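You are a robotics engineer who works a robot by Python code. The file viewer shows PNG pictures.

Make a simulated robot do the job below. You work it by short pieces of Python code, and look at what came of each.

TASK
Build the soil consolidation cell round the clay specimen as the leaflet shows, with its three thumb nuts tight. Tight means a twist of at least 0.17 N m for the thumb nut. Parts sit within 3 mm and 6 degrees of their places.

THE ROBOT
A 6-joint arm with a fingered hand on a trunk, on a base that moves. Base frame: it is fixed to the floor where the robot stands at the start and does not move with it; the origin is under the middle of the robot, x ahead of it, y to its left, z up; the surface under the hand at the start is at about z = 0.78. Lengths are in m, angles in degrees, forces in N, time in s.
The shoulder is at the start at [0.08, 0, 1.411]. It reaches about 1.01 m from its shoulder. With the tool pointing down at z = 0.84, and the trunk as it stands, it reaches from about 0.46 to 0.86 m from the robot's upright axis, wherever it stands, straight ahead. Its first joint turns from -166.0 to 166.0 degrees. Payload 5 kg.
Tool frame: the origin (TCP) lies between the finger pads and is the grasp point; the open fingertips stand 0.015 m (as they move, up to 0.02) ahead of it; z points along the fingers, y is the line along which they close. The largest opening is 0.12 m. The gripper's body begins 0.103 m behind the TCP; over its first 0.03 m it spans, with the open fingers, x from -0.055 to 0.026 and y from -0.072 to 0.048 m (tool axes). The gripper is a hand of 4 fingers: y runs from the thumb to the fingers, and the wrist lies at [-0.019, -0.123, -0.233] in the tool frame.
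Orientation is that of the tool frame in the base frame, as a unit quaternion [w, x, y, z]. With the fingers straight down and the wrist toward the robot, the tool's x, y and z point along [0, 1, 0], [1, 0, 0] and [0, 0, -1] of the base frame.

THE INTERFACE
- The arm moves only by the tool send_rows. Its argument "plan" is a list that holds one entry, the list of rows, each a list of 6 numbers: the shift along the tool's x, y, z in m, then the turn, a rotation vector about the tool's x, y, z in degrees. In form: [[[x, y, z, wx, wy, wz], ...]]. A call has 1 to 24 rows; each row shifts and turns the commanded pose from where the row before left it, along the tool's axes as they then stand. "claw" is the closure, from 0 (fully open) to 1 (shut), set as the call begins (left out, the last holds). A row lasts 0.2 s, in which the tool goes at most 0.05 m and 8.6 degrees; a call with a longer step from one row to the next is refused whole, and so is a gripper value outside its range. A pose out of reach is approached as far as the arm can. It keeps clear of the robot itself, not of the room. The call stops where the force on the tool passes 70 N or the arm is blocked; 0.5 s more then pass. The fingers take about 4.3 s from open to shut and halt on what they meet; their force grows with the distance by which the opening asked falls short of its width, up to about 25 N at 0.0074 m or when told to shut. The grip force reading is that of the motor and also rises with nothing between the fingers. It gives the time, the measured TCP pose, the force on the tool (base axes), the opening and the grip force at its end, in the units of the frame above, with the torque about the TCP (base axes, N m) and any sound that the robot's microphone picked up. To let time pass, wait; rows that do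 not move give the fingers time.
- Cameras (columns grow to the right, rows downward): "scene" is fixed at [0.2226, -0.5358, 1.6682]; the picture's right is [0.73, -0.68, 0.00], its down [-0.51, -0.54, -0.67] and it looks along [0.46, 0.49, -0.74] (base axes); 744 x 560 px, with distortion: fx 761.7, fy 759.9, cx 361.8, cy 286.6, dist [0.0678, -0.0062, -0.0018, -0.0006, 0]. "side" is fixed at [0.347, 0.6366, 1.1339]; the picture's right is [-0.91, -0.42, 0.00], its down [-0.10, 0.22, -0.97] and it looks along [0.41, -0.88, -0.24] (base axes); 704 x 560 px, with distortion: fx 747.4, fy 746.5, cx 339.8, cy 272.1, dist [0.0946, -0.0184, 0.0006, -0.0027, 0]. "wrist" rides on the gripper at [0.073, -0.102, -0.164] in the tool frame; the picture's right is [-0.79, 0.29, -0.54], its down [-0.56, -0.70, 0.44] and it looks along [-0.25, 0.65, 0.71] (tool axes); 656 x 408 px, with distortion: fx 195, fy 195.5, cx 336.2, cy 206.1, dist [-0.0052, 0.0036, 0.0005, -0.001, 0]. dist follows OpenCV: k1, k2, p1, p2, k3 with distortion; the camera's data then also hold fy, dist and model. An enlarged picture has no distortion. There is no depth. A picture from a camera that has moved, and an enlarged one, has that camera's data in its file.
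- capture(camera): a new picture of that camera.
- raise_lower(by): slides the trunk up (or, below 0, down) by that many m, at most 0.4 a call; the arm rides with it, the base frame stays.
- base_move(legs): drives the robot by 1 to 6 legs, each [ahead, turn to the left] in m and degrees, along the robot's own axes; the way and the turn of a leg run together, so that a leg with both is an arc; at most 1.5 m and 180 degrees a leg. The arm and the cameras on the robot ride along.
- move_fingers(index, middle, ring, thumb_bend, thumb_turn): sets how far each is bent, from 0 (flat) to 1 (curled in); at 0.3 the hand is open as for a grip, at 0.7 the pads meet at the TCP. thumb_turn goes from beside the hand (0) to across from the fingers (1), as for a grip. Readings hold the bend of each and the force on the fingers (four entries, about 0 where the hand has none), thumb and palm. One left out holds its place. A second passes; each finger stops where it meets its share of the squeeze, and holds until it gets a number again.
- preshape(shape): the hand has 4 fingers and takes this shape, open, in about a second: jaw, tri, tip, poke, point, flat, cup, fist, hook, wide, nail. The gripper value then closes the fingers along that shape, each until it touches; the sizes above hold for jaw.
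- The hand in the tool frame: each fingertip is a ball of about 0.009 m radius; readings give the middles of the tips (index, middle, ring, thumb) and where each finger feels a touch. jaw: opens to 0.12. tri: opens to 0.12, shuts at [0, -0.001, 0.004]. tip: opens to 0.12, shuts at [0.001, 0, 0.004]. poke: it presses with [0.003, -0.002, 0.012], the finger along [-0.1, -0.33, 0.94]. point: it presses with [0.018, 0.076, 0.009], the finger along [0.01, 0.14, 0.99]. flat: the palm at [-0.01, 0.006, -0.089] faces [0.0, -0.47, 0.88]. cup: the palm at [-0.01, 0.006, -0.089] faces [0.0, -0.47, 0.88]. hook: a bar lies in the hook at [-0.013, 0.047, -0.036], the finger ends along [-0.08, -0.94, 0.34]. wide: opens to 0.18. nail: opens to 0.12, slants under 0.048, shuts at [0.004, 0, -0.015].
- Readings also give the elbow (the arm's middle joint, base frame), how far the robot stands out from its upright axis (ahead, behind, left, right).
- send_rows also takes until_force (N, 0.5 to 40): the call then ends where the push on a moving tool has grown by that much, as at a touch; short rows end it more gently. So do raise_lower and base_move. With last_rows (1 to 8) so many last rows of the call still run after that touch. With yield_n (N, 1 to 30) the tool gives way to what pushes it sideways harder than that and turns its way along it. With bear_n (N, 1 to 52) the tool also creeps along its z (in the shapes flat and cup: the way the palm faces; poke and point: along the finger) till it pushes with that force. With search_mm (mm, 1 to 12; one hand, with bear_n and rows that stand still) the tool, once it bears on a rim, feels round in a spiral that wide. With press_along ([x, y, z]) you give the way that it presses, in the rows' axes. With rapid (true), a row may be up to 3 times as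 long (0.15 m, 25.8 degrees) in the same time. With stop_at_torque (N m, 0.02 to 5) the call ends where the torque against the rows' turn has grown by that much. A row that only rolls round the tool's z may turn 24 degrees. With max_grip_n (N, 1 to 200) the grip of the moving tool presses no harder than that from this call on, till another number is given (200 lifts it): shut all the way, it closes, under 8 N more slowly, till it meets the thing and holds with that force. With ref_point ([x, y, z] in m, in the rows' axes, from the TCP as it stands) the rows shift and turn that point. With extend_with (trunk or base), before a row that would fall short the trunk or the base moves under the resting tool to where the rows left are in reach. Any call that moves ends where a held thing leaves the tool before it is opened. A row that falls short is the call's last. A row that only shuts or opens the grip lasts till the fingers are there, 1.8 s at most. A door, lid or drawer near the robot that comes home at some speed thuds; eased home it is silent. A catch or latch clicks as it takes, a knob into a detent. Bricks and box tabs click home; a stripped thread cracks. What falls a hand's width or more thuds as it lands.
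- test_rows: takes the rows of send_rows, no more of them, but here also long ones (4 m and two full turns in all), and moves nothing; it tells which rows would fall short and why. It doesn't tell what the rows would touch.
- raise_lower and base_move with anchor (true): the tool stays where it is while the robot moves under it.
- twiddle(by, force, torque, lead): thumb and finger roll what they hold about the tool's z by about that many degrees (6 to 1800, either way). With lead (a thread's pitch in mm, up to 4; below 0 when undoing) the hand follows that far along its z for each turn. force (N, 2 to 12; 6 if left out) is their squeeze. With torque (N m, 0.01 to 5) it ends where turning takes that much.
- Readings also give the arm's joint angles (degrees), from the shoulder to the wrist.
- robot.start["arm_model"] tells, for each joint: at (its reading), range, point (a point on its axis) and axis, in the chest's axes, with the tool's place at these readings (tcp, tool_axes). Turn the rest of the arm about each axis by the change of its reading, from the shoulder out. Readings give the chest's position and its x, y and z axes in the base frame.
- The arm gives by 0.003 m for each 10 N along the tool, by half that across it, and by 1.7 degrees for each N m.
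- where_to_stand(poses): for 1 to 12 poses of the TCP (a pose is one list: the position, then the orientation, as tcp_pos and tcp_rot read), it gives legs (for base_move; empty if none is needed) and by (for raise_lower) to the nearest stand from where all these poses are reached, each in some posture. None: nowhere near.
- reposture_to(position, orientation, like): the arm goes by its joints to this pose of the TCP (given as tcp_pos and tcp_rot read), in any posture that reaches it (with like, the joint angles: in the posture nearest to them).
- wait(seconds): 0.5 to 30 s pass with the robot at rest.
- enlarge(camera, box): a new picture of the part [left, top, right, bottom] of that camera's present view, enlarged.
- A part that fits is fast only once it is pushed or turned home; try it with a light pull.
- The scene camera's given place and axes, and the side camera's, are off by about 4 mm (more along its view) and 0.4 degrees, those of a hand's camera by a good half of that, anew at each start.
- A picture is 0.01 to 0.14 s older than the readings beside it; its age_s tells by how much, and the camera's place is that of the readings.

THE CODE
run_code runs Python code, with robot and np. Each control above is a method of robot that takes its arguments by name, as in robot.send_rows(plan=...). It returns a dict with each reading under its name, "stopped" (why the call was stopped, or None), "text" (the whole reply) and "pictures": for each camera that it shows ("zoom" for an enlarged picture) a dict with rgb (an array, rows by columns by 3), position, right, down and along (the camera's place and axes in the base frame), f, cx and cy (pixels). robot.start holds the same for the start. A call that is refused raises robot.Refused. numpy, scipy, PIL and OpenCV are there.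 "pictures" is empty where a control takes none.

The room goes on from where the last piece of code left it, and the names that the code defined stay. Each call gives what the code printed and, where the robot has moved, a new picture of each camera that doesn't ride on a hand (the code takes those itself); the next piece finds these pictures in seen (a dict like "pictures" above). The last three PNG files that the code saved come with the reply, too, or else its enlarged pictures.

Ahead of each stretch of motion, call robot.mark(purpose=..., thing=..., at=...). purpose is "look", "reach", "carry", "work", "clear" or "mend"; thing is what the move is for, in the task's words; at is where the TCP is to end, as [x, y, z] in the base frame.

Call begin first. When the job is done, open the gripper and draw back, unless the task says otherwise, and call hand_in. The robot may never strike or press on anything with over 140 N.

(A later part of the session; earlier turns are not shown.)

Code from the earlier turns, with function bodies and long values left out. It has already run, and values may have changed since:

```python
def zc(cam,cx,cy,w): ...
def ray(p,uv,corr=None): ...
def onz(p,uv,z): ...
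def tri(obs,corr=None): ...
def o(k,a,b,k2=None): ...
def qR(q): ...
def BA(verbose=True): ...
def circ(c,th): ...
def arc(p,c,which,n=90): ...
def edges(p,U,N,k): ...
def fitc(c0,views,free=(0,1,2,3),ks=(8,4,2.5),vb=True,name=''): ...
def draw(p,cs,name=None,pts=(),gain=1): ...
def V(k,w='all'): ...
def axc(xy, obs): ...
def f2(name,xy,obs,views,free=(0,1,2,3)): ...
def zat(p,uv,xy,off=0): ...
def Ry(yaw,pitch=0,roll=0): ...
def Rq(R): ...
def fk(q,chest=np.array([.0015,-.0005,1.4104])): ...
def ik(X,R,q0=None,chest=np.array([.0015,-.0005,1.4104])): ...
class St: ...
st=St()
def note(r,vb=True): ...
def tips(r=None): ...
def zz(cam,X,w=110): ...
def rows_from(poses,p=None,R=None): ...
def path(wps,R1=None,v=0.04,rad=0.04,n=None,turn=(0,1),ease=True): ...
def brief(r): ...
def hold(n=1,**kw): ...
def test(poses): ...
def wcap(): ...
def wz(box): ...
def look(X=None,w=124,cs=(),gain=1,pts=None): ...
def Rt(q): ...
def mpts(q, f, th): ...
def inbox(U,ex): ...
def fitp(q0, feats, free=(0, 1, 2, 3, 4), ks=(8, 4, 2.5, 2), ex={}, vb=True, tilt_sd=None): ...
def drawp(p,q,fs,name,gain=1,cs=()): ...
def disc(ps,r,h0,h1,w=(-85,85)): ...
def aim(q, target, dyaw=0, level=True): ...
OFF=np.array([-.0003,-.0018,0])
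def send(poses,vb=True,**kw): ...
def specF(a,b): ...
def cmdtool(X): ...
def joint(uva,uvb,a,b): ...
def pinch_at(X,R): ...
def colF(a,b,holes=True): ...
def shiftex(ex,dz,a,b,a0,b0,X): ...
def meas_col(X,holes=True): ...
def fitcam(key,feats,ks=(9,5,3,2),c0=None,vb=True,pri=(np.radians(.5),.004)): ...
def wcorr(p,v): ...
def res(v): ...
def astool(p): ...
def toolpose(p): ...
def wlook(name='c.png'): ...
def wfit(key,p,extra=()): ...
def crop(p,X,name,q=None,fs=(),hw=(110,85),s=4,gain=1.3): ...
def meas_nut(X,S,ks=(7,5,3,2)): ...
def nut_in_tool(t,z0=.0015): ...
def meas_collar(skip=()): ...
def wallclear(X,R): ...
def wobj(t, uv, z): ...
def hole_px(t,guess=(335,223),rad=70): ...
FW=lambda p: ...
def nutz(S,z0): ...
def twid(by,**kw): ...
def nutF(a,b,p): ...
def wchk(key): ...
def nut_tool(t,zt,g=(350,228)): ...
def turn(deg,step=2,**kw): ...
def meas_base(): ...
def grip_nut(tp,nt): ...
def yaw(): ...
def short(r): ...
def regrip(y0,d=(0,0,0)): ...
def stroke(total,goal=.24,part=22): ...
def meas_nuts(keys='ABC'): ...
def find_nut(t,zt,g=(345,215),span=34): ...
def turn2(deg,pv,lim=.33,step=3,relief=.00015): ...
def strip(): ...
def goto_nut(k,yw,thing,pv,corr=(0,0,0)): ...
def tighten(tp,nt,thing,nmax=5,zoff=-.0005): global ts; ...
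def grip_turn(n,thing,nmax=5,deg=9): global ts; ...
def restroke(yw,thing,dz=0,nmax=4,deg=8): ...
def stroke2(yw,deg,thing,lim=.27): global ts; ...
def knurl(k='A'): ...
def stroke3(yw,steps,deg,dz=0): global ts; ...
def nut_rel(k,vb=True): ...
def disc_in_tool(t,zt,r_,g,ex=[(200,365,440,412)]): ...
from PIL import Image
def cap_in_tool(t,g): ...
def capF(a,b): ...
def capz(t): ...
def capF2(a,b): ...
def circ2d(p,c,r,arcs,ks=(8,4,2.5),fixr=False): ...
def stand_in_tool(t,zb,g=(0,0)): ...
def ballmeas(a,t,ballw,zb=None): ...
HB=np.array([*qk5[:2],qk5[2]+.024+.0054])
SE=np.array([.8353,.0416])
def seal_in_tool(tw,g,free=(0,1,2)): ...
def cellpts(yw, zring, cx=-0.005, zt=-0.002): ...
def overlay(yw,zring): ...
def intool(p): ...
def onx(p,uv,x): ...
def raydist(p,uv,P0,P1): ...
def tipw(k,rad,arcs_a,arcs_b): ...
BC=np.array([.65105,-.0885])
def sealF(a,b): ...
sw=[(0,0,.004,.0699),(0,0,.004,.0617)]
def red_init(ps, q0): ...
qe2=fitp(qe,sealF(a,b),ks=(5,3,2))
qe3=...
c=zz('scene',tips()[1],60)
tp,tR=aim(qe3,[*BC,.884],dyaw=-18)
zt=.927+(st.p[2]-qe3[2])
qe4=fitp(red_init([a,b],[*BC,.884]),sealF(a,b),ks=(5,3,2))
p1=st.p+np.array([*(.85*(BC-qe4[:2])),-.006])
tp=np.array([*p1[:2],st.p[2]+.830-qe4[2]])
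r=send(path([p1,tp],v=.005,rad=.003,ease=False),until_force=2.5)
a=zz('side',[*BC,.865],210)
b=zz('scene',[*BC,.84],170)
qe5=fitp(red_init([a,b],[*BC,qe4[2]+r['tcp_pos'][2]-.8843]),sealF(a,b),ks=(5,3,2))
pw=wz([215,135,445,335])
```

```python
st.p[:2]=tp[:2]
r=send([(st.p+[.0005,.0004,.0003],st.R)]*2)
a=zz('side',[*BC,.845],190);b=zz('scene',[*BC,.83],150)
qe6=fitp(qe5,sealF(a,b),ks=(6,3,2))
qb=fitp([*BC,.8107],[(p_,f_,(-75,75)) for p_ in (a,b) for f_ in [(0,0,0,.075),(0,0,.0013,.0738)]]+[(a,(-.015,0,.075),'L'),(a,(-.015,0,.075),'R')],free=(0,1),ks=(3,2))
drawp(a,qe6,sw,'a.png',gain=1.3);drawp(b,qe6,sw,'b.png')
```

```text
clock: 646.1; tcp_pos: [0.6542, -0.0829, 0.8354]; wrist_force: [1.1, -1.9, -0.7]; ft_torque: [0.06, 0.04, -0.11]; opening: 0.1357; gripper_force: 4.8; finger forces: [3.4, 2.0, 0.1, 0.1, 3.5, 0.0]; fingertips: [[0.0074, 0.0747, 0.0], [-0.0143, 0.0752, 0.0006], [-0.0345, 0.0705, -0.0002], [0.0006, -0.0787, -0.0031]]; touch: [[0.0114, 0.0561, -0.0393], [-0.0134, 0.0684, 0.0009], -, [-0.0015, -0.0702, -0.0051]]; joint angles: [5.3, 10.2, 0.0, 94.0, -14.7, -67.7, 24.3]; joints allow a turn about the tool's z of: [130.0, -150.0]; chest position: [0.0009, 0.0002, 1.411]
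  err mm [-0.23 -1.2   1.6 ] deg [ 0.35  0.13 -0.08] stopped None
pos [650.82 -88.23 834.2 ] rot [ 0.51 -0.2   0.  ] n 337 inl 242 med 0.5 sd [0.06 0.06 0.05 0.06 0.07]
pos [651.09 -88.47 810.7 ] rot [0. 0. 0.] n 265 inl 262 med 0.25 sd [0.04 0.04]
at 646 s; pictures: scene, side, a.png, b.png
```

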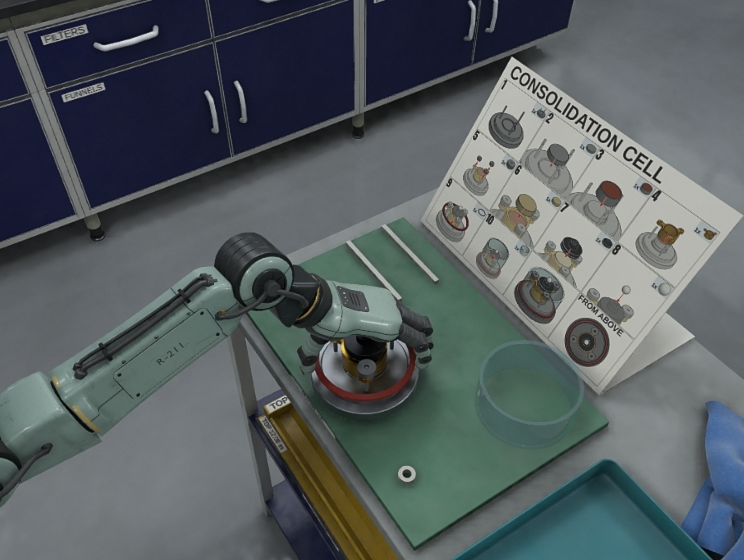

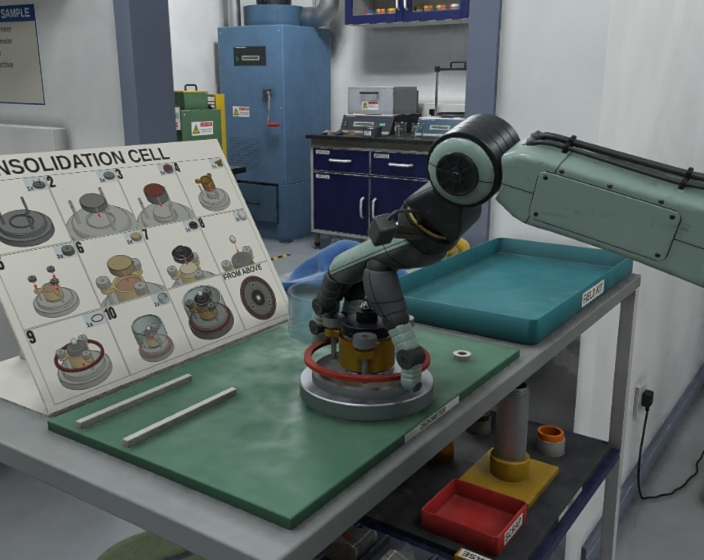

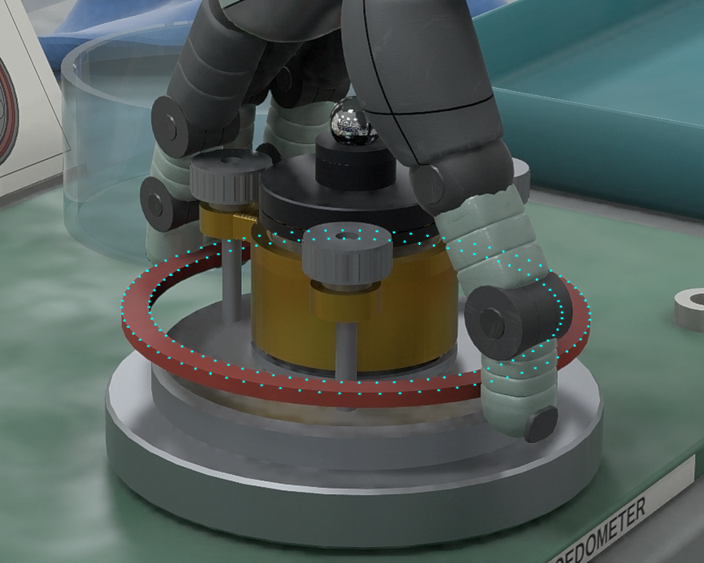

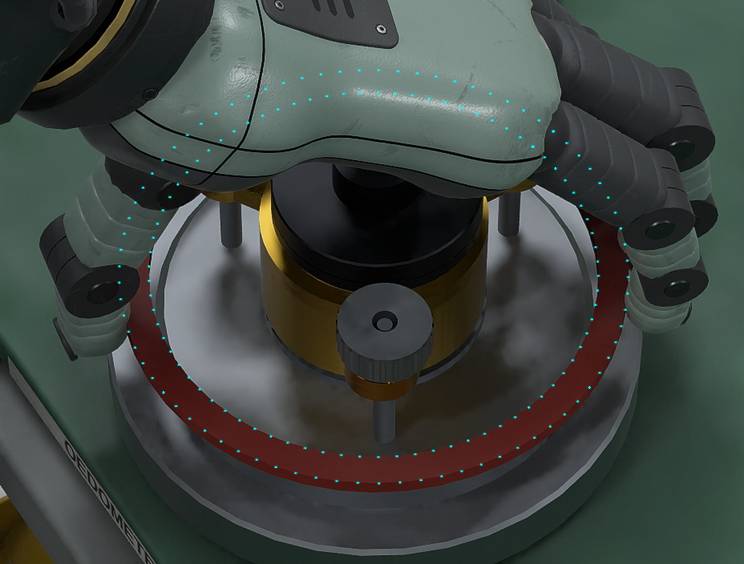

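```python
robot.mark(purpose='clear',thing='seal ring',at=list(st.p+[0,0,.09]))
r=hold(2,claw=.16)
a=zz('side',[*BC,.84],190);b=zz('scene',[*BC,.825],150)
def sealF2(a,b):
    F=[]
    for p_ in (a,b): F+=[(p_,(0,0,.004,.0699),(-120,120)),(p_,(0,0,.004,.0617),(-90,90)),(p_,(0,0,0,.0699),(-80,80))]
    return F
qe7=fitp(red_init([a,b],[*BC,.814]),sealF2(a,b),ks=(8,5,3,2))
draw(a,[],'a.png',gain=1.3);draw(b,[],'b.png')
pw=wz([215,135,445,335]);draw(astool(pw),[],'c.png',gain=1.3);
```

```text
clock: 647.5; tcp_pos: [0.6535, -0.0833, 0.8352]; wrist_force: [-0.5, 0.2, -0.7]; mean force: [0.61, -0.86, 0.19]; ft_torque: [-0.03, 0.0, -0.02]; opening: 0.1511; gripper_force: 0.1; finger forces: [0.0, 0.1, 0.1, 0.0, 0.0, 0.1]; fingertips: [[0.007, 0.0837, -0.0065], [-0.0147, 0.0845, -0.0049], [-0.0362, 0.0845, -0.0103], [0.0004, -0.0858, -0.0067]]; joint angles: [5.2, 10.0, 0.0, 94.1, -14.8, -67.6, 24.3]; joints allow a turn about the tool's z of: [130.0, -150.0]; chest position: [0.0006, 0.0005, 1.411]
  err mm [-0.93 -1.6   1.4 ] deg [0.09 0.11 0.02] stopped None
pos [651.12 -88.79 812.16] rot [ 0.05 -0.09  0.  ] n 334 inl 254 med 0.49 sd [0.07 0.09 0.08 0.12 0.09]
at 648 s; pictures: scene, side, a.png, b.png, c.png
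```

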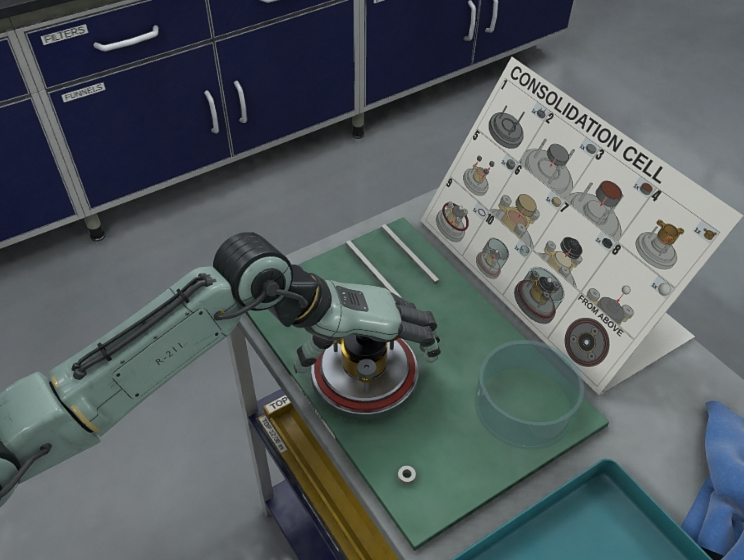

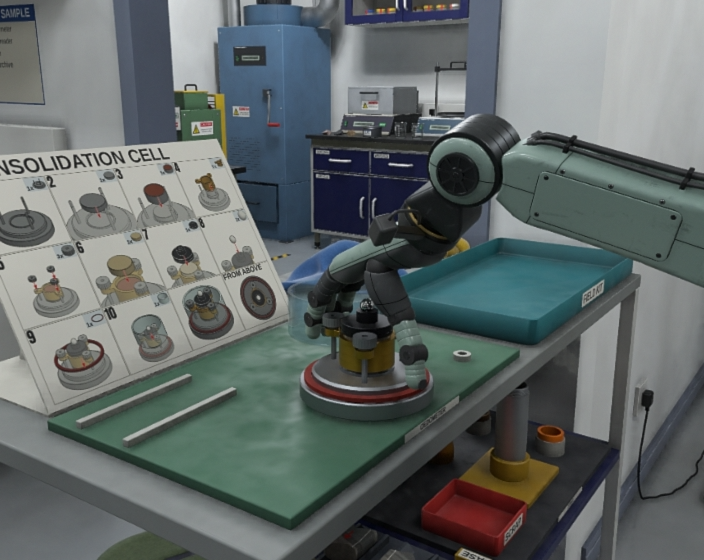

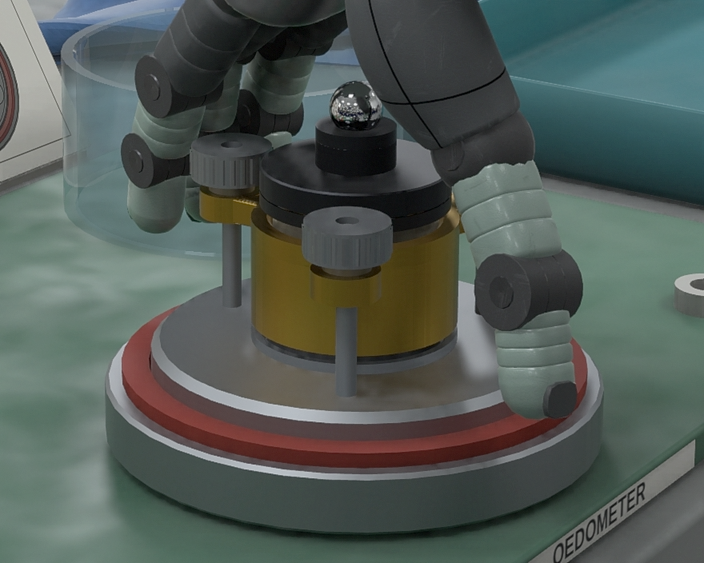

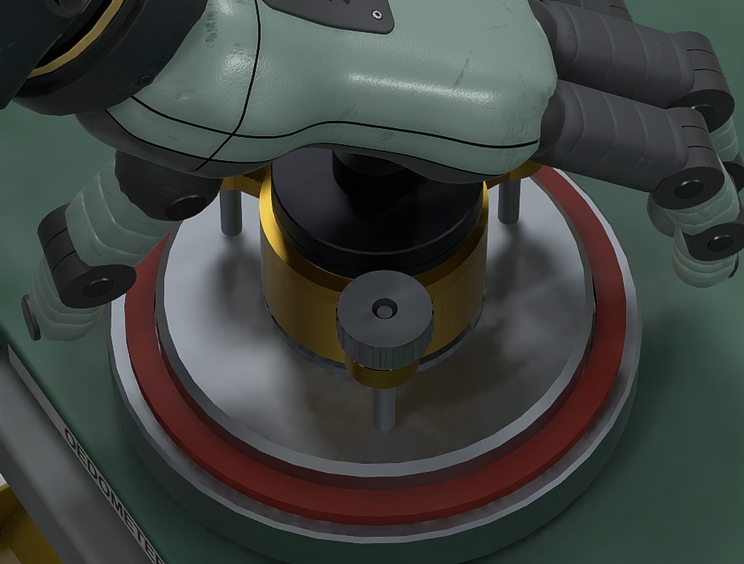

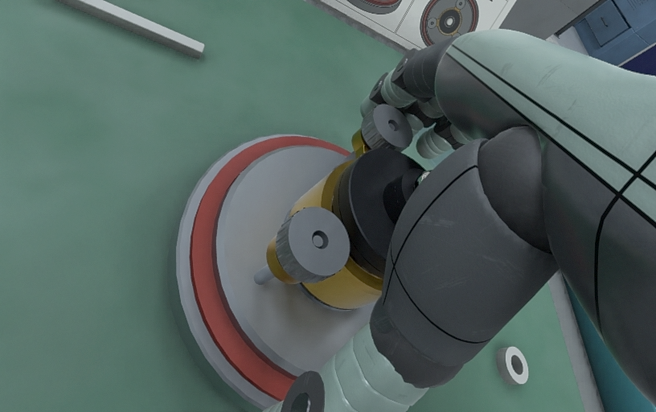

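```python
WC=np.array([.7757,-.2729])
b=zz('scene',[*WC,.822],150);draw(b,[],'b.png')
z=robot.enlarge(camera='side',box=[115,262,290,372])['pictures']['zoom']; Image.fromarray(z['rgb']).save('a.png')
F=[(b,(0,0,.06,.067),(-180,180)),(b,(0,0,0,.067),(-80,80)),(b,(0,.06,.067),'L'),(b,(0,.06,.067),'R')]
qw=fitp([*WC,.7917],F,free=(0,1,2))
wf=[(0,0,0,.067),(0,0,.06,.067),(0,0,.06,.0617)]
I=b['rgb'].astype(float);I=np.clip((I-np.percentile(I,8,axis=(0,1)))*3.2,0,255).astype(np.uint8);Image.fromarray(I).save('c.png')
```

```text
pos [ 776.34 -272.62  790.65] rot [0. 0. 0.] n 127 inl 109 med 0.41 sd [0.35 0.19 0.58]
at 648 s; pictures: b.png, a.png, c.png
```

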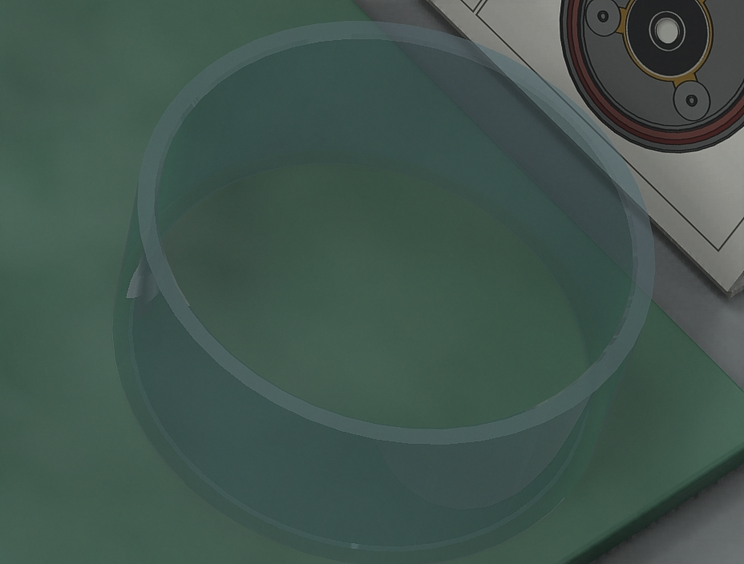

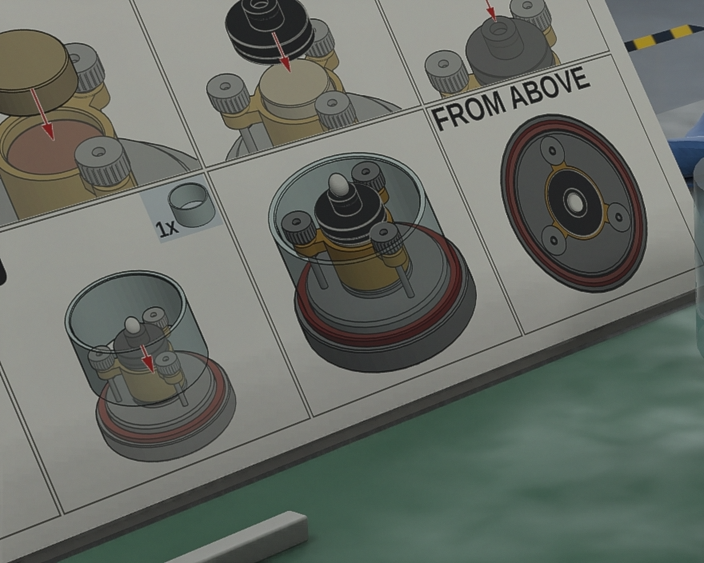

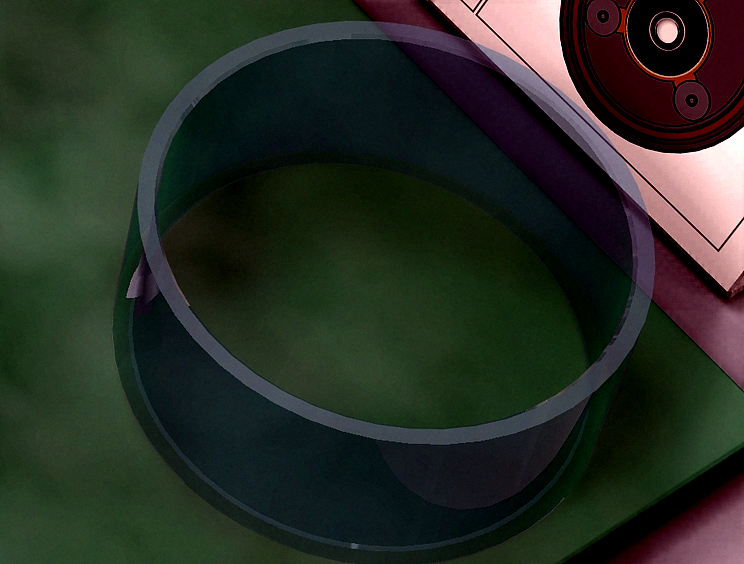

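```python
tR=Ry(-28,-1.2)
tp=np.array([*WC,.8516])-np.array([-.0005,-.002,0])-tR@np.array([-.0055,-.001,-.012])
robot.mark(purpose='reach',thing='clear cell wall',at=list(tp))
hv=tp+[0,0,.028]
PP=path([[*st.p[:2],.927],[*hv[:2],.927],hv],tR,rad=[.025,.04],v=.035,turn=(.3,.9));test(PP)
T=np.array(st.r['fingertips'])
print(min(np.linalg.norm((X+T@R_.T)-HB,axis=1).min() for X,R_ in path([[*st.p[:2],.927],[*hv[:2],.927],hv],tR,rad=[.025,.04],n=100,turn=(.3,.9))))
r=send(PP)
a=zz('side',[*WC,.86],190);b=zz('scene',[*WC,.835],190)
draw(a,[[*WC,.8516,.067]],'a.png',pts=tips()+OFF,gain=1.3);draw(b,[[*WC,.8516,.067]],'b.png',pts=tips()+OFF)
pw=wz([215,135,445,335]);tw=astool(pw)
def wall_in_tool(tw,g,free=(0,1)):
    q=fitp(g,[(tw,(0,0,0,.067),(-180,180)),(tw,(0,0,0,.0626),(-180,180))],free=free,ks=(5,3,2),ex={'tool':[(375,0,656,412),(255,230,656,412)]});drawp(tw,q,[(0,0,0,.067),(0,0,.06,.067)],'c.png',gain=1.3);return q
q=wall_in_tool(tw,[-.0055,-.001,r['tcp_pos'][2]-.8521,np.radians(1.2),0])
```

```text
every row is in reach
fingertips at the last pose, as now bent (base frame): [[0.857, -0.303, 0.875], [0.847, -0.323, 0.874], [0.837, -0.341, 0.879], [0.704, -0.228, 0.873]]
0.04845134698638163
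clock: 650.6; tcp_pos: [0.7784, -0.2677, 0.8657]; wrist_force: [0.4, 0.9, 0.2]; ft_torque: [-0.03, 0.02, 0.0]; opening: 0.1511; gripper_force: 0.0; finger forces: [0.1, 0.0, 0.1, 0.0, 0.1, 0.0]; fingertips: [[0.0078, 0.0851, -0.0061], [-0.0143, 0.0851, -0.0063], [-0.0362, 0.0845, -0.0103], [0.0004, -0.0858, -0.0067]]; joint angles: [21.3, 37.4, 0.0, 56.8, -5.0, -56.5, 8.3]; joints allow a turn about the tool's z of: [50.0, -50.0]; chest position: [0.0006, 0.0004, 1.411]
  err mm [-1.49 -1.07 -1.92] deg [ 0.27  0.21 -0.25] stopped None
pos [-5.46 -0.91 13.6 ] rot [1.2 0.  0. ] n 50 inl 35 med 0.41 sd [0.18 0.17]
at 651 s; pictures: scene, side, a.png, b.png, c.png
```

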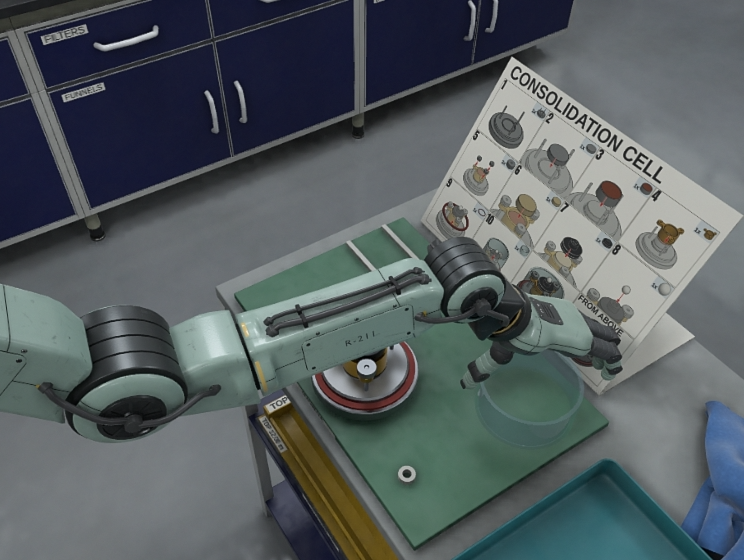

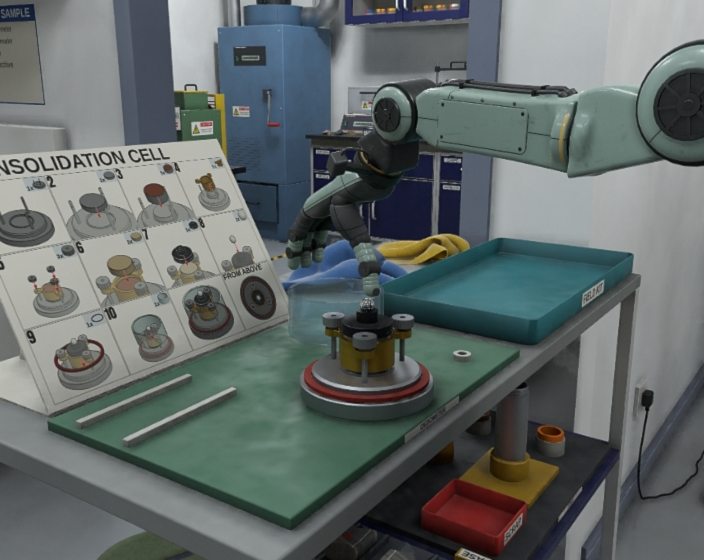

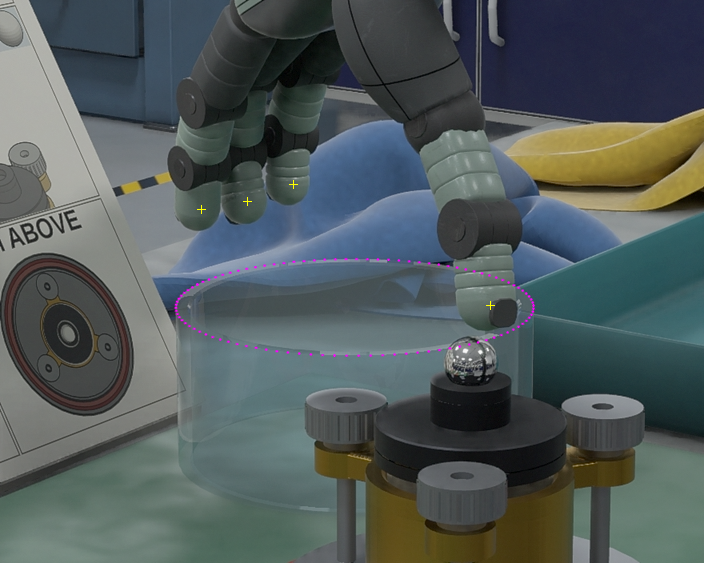

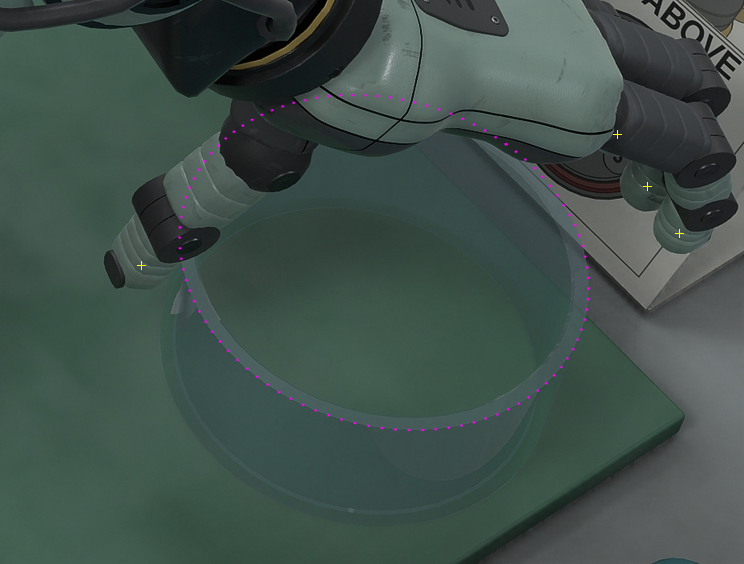

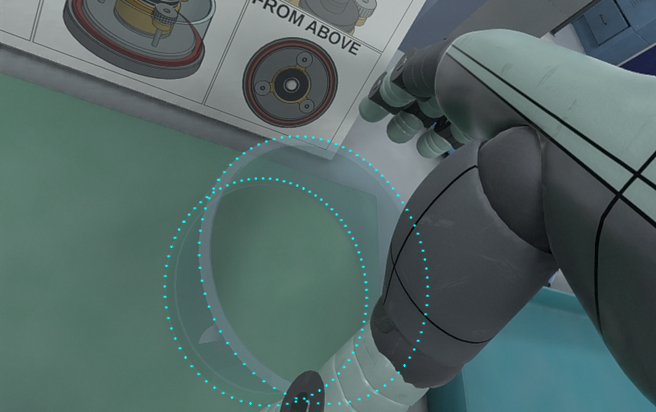

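```python
tp=st.p+[0,0,-.026]
r=send(path([tp],n=7),claw=.19,until_force=3,vb=False);short(r)
assert not r['stopped']
r=hold(2,claw=1.0,max_grip_n=10)
def wallF(a,b):
    F=[]
    for p_ in (a,b): F+=[(p_,(0,0,.06,.067),(-180,180)),(p_,(0,0,0,.067),(-85,85)),(p_,(0,.06,.067),'L'),(p_,(0,.06,.067),'R')]
    return F
a=zz('side',[*WC,.84],170);b=zz('scene',[*WC,.825],180)
qw=fitp([*WC,.7917],wallF(a,b),ks=(6,4,3,2))
drawp(a,qw,wf[:2],'a.png',gain=1.3);drawp(b,qw,wf[:2],'b.png')
pw=wz([215,135,445,335]);tw=astool(pw);q=wall_in_tool(tw,[-.0055,-.001,r['tcp_pos'][2]-.8521,np.radians(1.2),0])
```

```text
t 652.4 F [-0.3, 0.0, 0.0] T [-0.02, -0.04, 0.03] fing [0.0, 0.0, 0.0, 0.1, 0.1, 0.0] z 0.843 yaw -28.0 None  []
clock: 654.2; tcp_pos: [0.7787, -0.2691, 0.8433]; wrist_force: [-1.9, 1.4, 4.7]; mean force: [-0.49, 0.1, 1.59]; ft_torque: [0.07, 0.13, 0.08]; opening: 0.1267; gripper_force: 9.6; finger forces: [8.9, 4.4, 1.6, 0.0, 18.5, 0.0]; fingertips: [[0.0081, 0.0724, 0.0013], [-0.0149, 0.0726, 0.0026], [-0.0345, 0.0667, -0.0003], [0.0001, -0.0753, 0.0006]]; touch: [[0.0075, 0.0648, -0.0079], [-0.0135, 0.0647, 0.003], [-0.0321, 0.0598, 0.0], [0.0002, -0.0654, -0.0092]]; joint angles: [21.4, 38.0, 0.0, 51.8, -5.1, -52.5, 8.5]; joints allow a turn about the tool's z of: [50.0, -40.0]; chest position: [-0.0007, -0.0002, 1.4113]
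  err mm [-1.19 -2.47  1.68] deg [ 0.35  0.53 -0.15] stopped None
pos [ 775.78 -272.93  791.67] rot [ 0.   -0.03  0.  ] n 202 inl 143 med 0.42 sd [0.11 0.09 0.08 0.08 0.09]
pos [-4.61  0.75 -8.8 ] rot [1.2 0.  0. ] n 41 inl 24 med 0.59 sd [0.15 0.26]
at 654 s; pictures: scene, side, a.png, b.png, c.png
```

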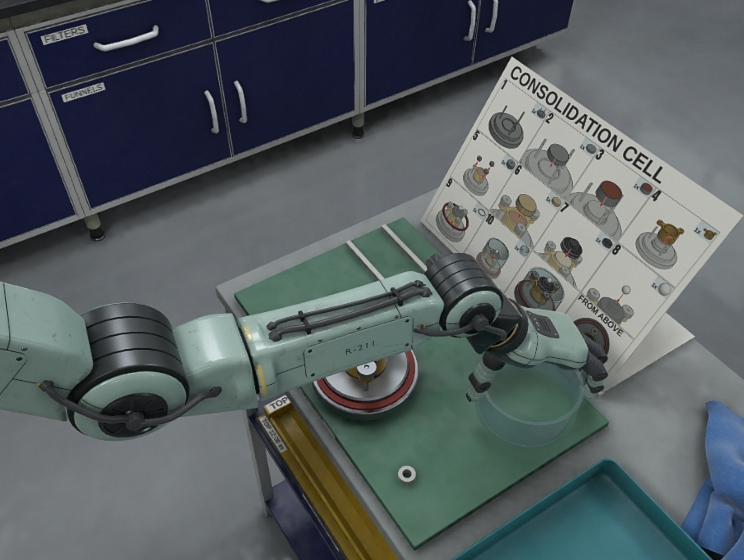

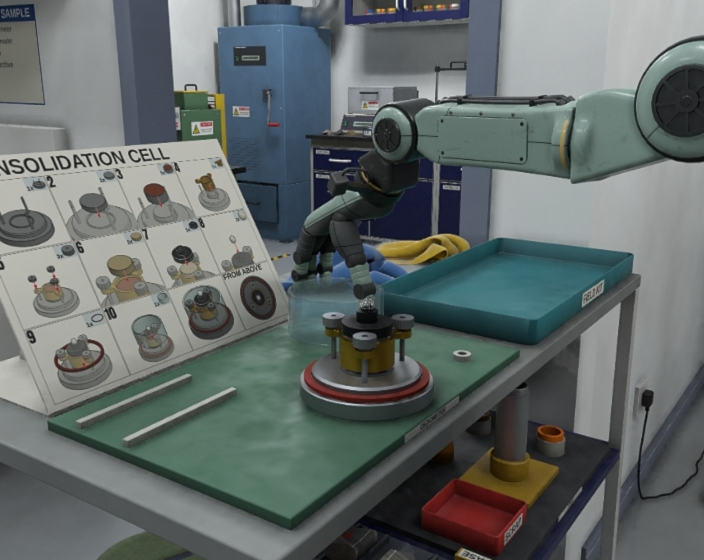

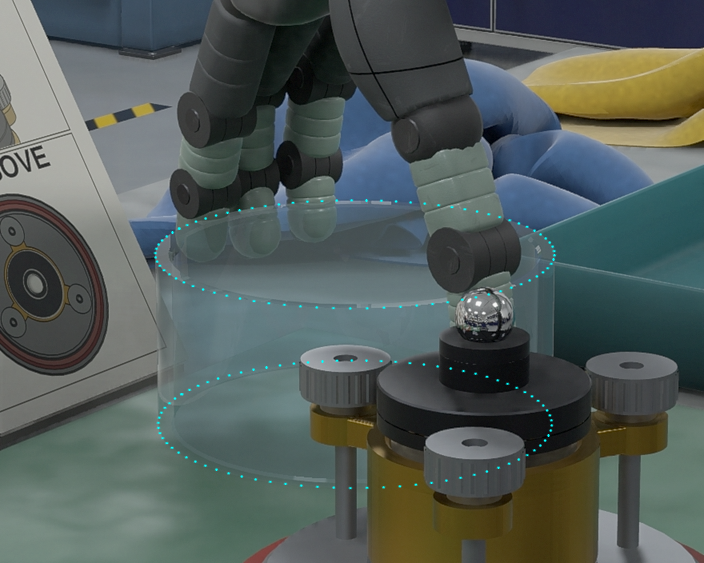

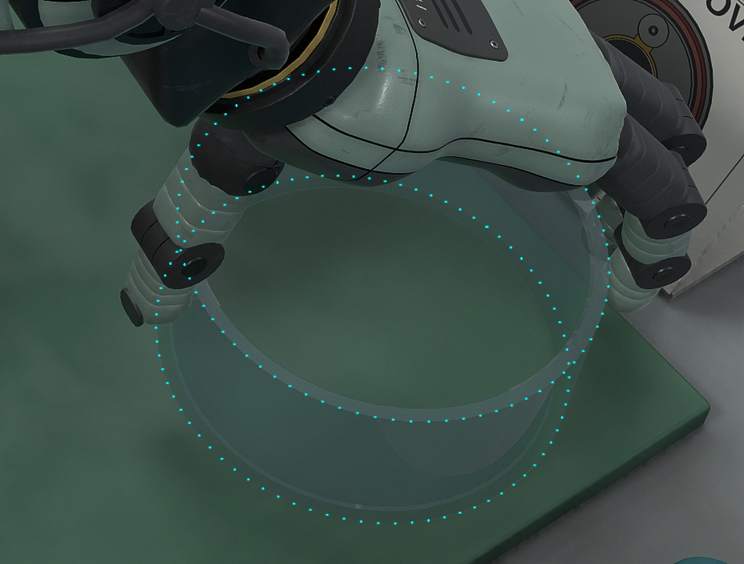

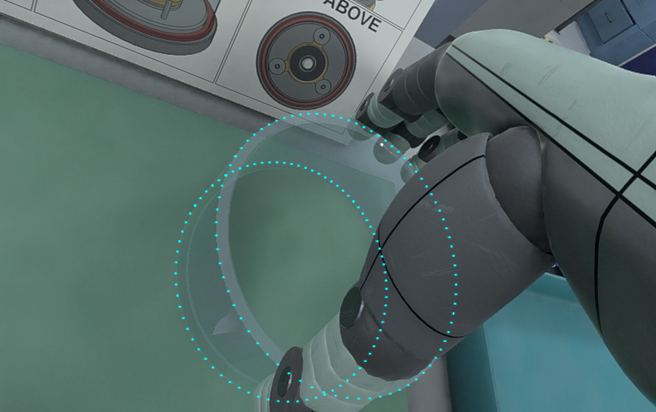

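```python
robot.mark(purpose='carry',thing='clear cell wall',at=[.654,-.084,.866])
r=send(path([st.p+[0,0,.008]],n=4))
for i in range(2):
    if i: r=note(robot.wait(seconds=1.5),False);print(r['clock'],r['opening'],r['gripper_force'],r['finger forces'],r['mean force'],r['tcp_pos'],r.get('touch'))
    a=zz('side',[*WC,.84],170);b=zz('scene',[*WC,.825],180)
    qw2=fitp([*WC,.798],wallF(a,b),ks=(12,8,6,4,3,2))
drawp(a,qw2,wf[:2],'a.png',gain=1.3);drawp(b,qw2,wf[:2],'b.png')
pw=wz([215,135,445,335]);tw=astool(pw);q=wall_in_tool(tw,[-.0046,0,-.0088,np.radians(1.2),0])
```

```text
clock: 655.3; tcp_pos: [0.7812, -0.2696, 0.8489]; wrist_force: [0.6, -0.2, -1.0]; ft_torque: [0.03, -0.03, 0.01]; opening: 0.1289; gripper_force: 10.0; finger forces: [8.3, 5.4, 1.5, 0.0, 15.1, 0.0]; fingertips: [[0.0083, 0.0739, 0.0013], [-0.0134, 0.0715, 0.003], [-0.0361, 0.0662, -0.0005], [0.0, -0.0745, -0.0004]]; touch: [[0.0079, 0.0651, -0.0079], [-0.0136, 0.0657, 0.0022], [-0.0314, 0.0599, -0.0011], [0.0, -0.0657, -0.0078]]; joint angles: [21.4, 37.9, 0.0, 52.9, -5.2, -53.1, 8.6]; joints allow a turn about the tool's z of: [50.0, -50.0]; chest position: [0.0008, 0.0006, 1.4109]
  err mm [ 1.31 -2.97 -0.72] deg [ 0.27  0.21 -0.25] stopped None
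pos [ 778.01 -273.41  796.78] rot [ 0.41 -0.24  0.  ] n 220 inl 184 med 0.26 sd [0.09 0.08 0.07 0.07 0.08]
656.8 0.1262 9.1 [9.3, 6.2, 1.2, 0.0, 16.6, 0.0] [-0.26, -0.01, -1.5] [0.7814, -0.2697, 0.8491] [[0.0078, 0.0653, -0.0063], [-0.0133, 0.0653, 0.0031], [-0.0317, 0.0602, -0.0002], [-0.0017, -0.0654, -0.0093]]
pos [ 777.68 -274.74  796.64] rot [-0.78  0.16  0.  ] n 223 inl 188 med 0.25 sd [0.09 0.07 0.07 0.07 0.08]
pos [-4.56  0.48 -8.8 ] rot [1.2 0.  0. ] n 40 inl 29 med 0.37 sd [0.14 0.21]
at 657 s; pictures: scene, side, a.png, b.png, c.png
```

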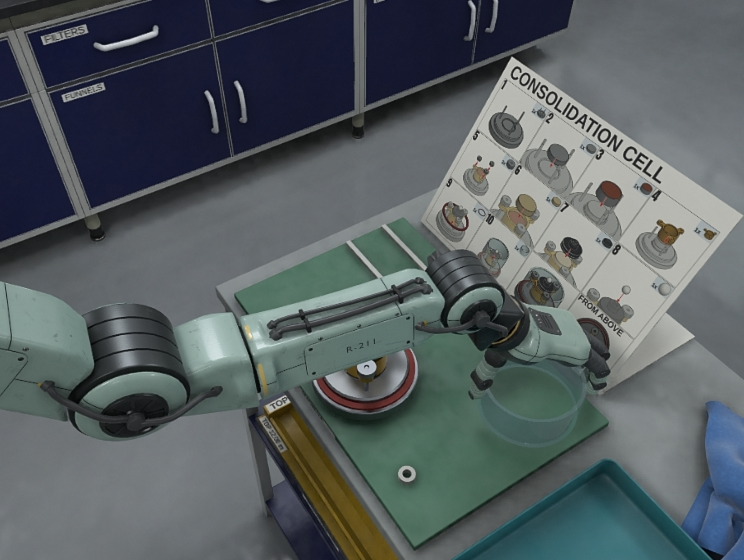

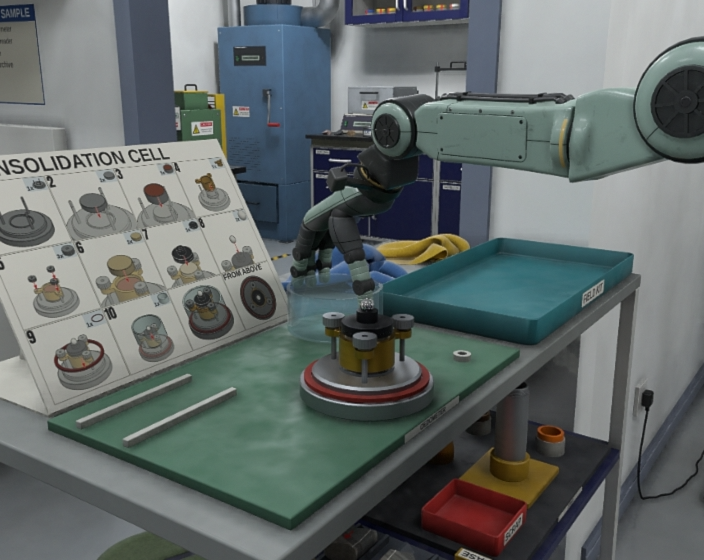

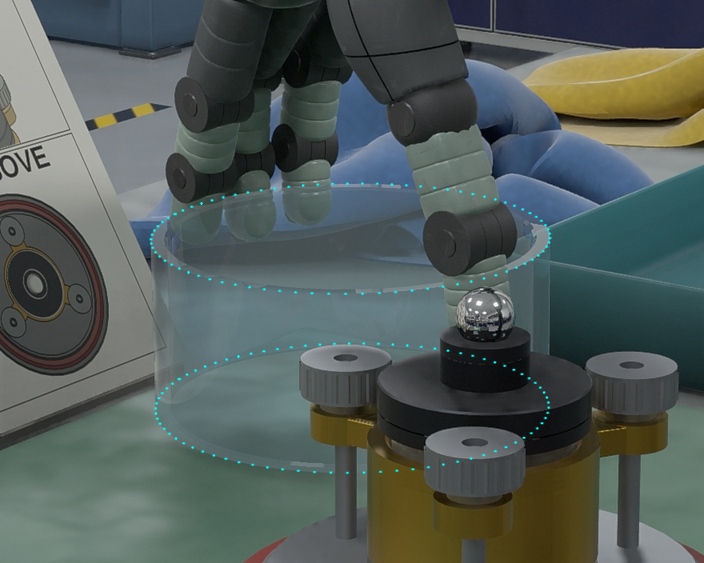

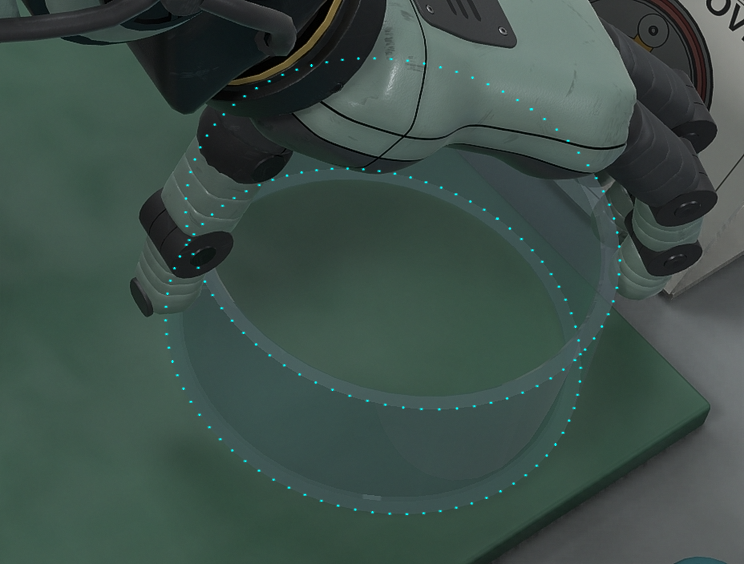

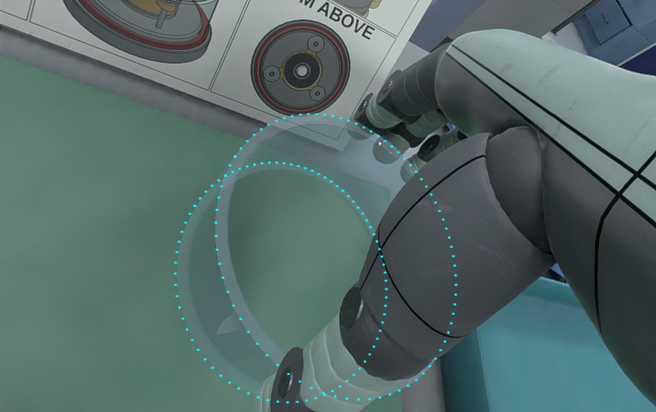

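```python
tp,tR=aim(qw2,[*(BC+[.0005,-.001]),.885],level=False)
zt=.923+(st.p[2]-qw2[2])
PP=path([[*st.p[:2],zt],[*tp[:2],zt],tp],tR,rad=[.06,.025],v=.032);test(PP)
off=st.R.T@(qw2[:3]-st.p)
for X,R_ in PP:
    c=X+R_@off;d=np.linalg.norm(c[:2]-BC)
    assert d>.135 or d<.04 or c[2]>.918
r=send(PP)
a=zz('side',[*BC,.895],200);b=zz('scene',[*BC,.89],190)
qw3=fitp([*BC,.885,*qw2[3:5]],wallF(a,b),ks=(12,8,6,4,3,2))
drawp(a,qw3,wf[:2],'a.png',gain=1.3);drawp(b,qw3,wf[:2],'b.png')
pw=wz([215,135,445,335]);tw=astool(pw);q=wall_in_tool(tw,[-.0046,0,-.0088,np.radians(1.2),0])
```

```text
every row is in reach
fingertips at the last pose, as now bent (base frame): [[0.724, -0.111, 0.938], [0.711, -0.13, 0.937], [0.697, -0.146, 0.94], [0.588, -0.048, 0.938]]
clock: 659.8; tcp_pos: [0.6553, -0.0847, 0.939]; wrist_force: [-0.2, -0.8, -1.7]; ft_torque: [0.01, -0.04, 0.01]; opening: 0.1261; gripper_force: 9.9; finger forces: [9.4, 5.4, 1.5, 0.0, 15.9, 0.1]; fingertips: [[0.0085, 0.0732, 0.0016], [-0.0143, 0.0713, 0.0041], [-0.0345, 0.0661, -0.0004], [0.0001, -0.0746, -0.0001]]; touch: [[0.0078, 0.0651, -0.0062], [-0.0126, 0.0654, 0.0042], [-0.0326, 0.0603, -0.0005], [-0.0002, -0.0671, -0.0087]]; joint angles: [5.2, 15.2, 0.0, 105.9, -13.9, -85.5, 19.7]; joints allow a turn about the tool's z of: [70.0, -120.0]; chest position: [0.0006, 0.0006, 1.4109]
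  err mm [ 1.54 -3.3   1.02] deg [ 0.27  0.21 -0.25] stopped None
pos [651.48 -89.34 888.11] rot [-1.08  0.64  0.  ] n 242 inl 196 med 0.35 sd [0.08 0.1  0.06 0.08 0.08]
pos [-4.48 -0.67 -8.8 ] rot [1.2 0.  0. ] n 37 inl 28 med 0.47 sd [0.16 0.26]
at 660 s; pictures: scene, side, a.png, b.png, c.png
```

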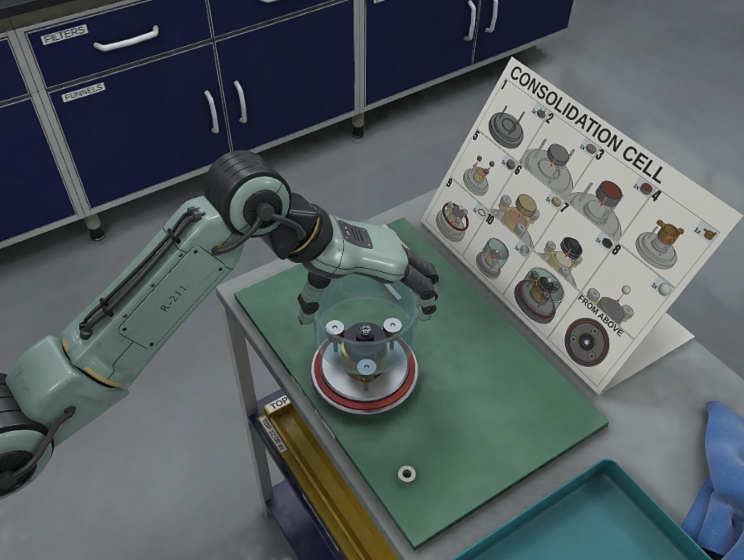

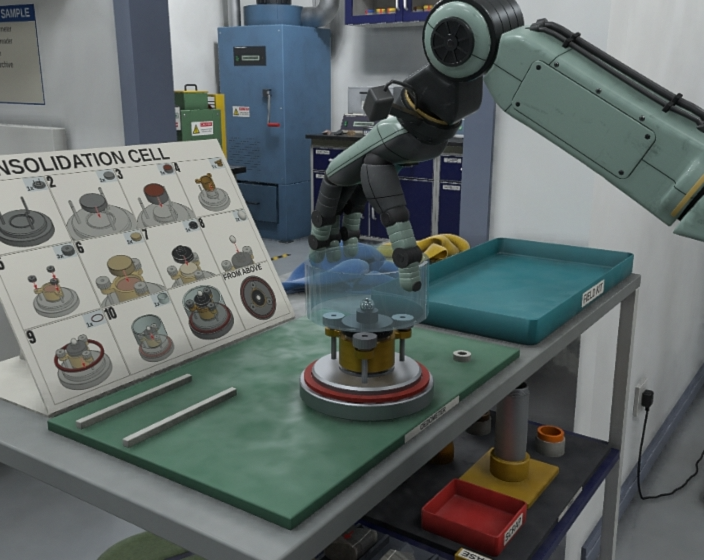

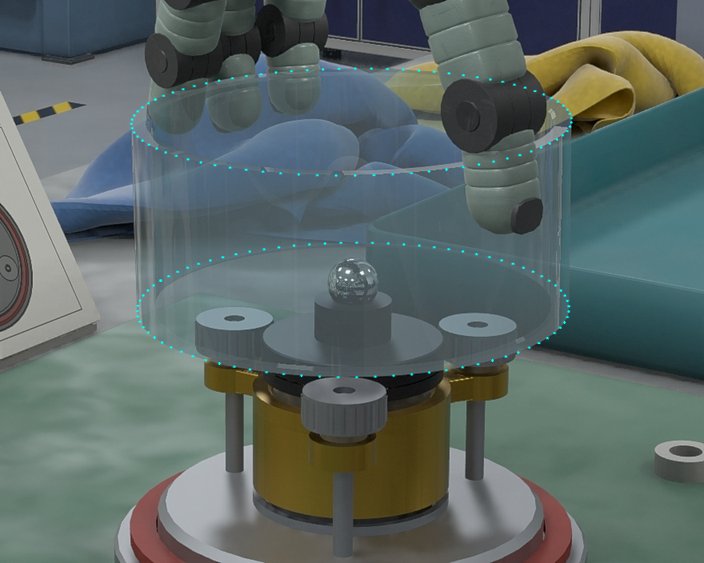

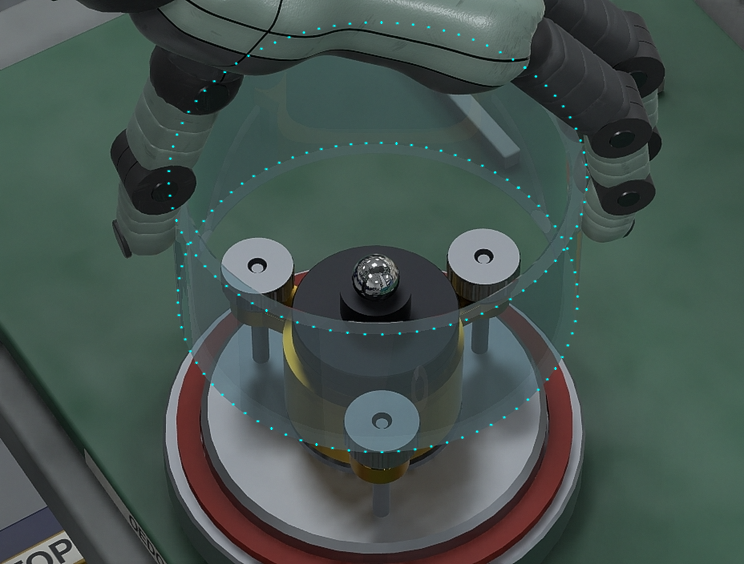

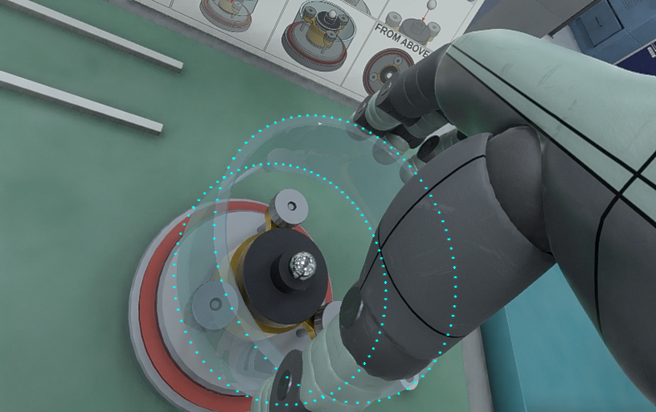

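```python
p1,tR=aim(qw3,[*(BC+[0,-.0004]),.879])
tp=p1+[0,0,.8295-.879]
r=send(path([p1,tp],tR,v=.005,rad=.003,turn=(0,.2),ease=False),until_force=3)
a=zz('side',[*BC,.86],200);b=zz('scene',[*BC,.85],180)
qw4=fitp([*BC,qw3[2]+r['tcp_pos'][2]-.939],wallF(a,b),ks=(6,4,3,2))
drawp(a,qw4,wf[:2],'a.png',gain=1.3);drawp(b,qw4,wf[:2],'b.png')
pw=wz([215,135,445,335]);tw=astool(pw);q=wall_in_tool(tw,[-.0046,0,-.0088,np.radians(1.2),0])
```

```text
clock: 662.6; tcp_pos: [0.6521, -0.0857, 0.8792]; wrist_force: [-0.3, -0.1, -2.2]; ft_torque: [0.03, 0.02, 0.03]; opening: 0.1265; gripper_force: 10.2; finger forces: [8.8, 5.6, 1.8, 0.0, 16.1, 0.0]; fingertips: [[0.0081, 0.0737, 0.0019], [-0.0138, 0.0714, 0.0043], [-0.0345, 0.0661, -0.0004], [0.0001, -0.0746, -0.0001]]; touch: [[0.0072, 0.0656, -0.0075], [-0.0127, 0.0644, 0.0036], [-0.0313, 0.0603, 0.0002], [-0.0011, -0.0673, -0.0087]]; joint angles: [5.9, 11.6, 0.0, 100.0, -13.0, -75.6, 22.0]; joints allow a turn about the tool's z of: [90.0, -170.0]; chest position: [0.0007, 0.0006, 1.4109]
  err mm [-0.67 -3.8  -0.34] deg [ 0.3  -0.08 -0.49] stopped None
pos [650.75 -88.42 827.95] rot [ 0.29 -0.41  0.  ] n 242 inl 195 med 0.28 sd [0.08 0.08 0.06 0.07 0.09]
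pos [-4.57 -0.05 -8.8 ] rot [1.2 0.  0. ] n 39 inl 32 med 0.26 sd [0.15 0.19]
at 663 s; pictures: scene, side, a.png, b.png, c.png
```

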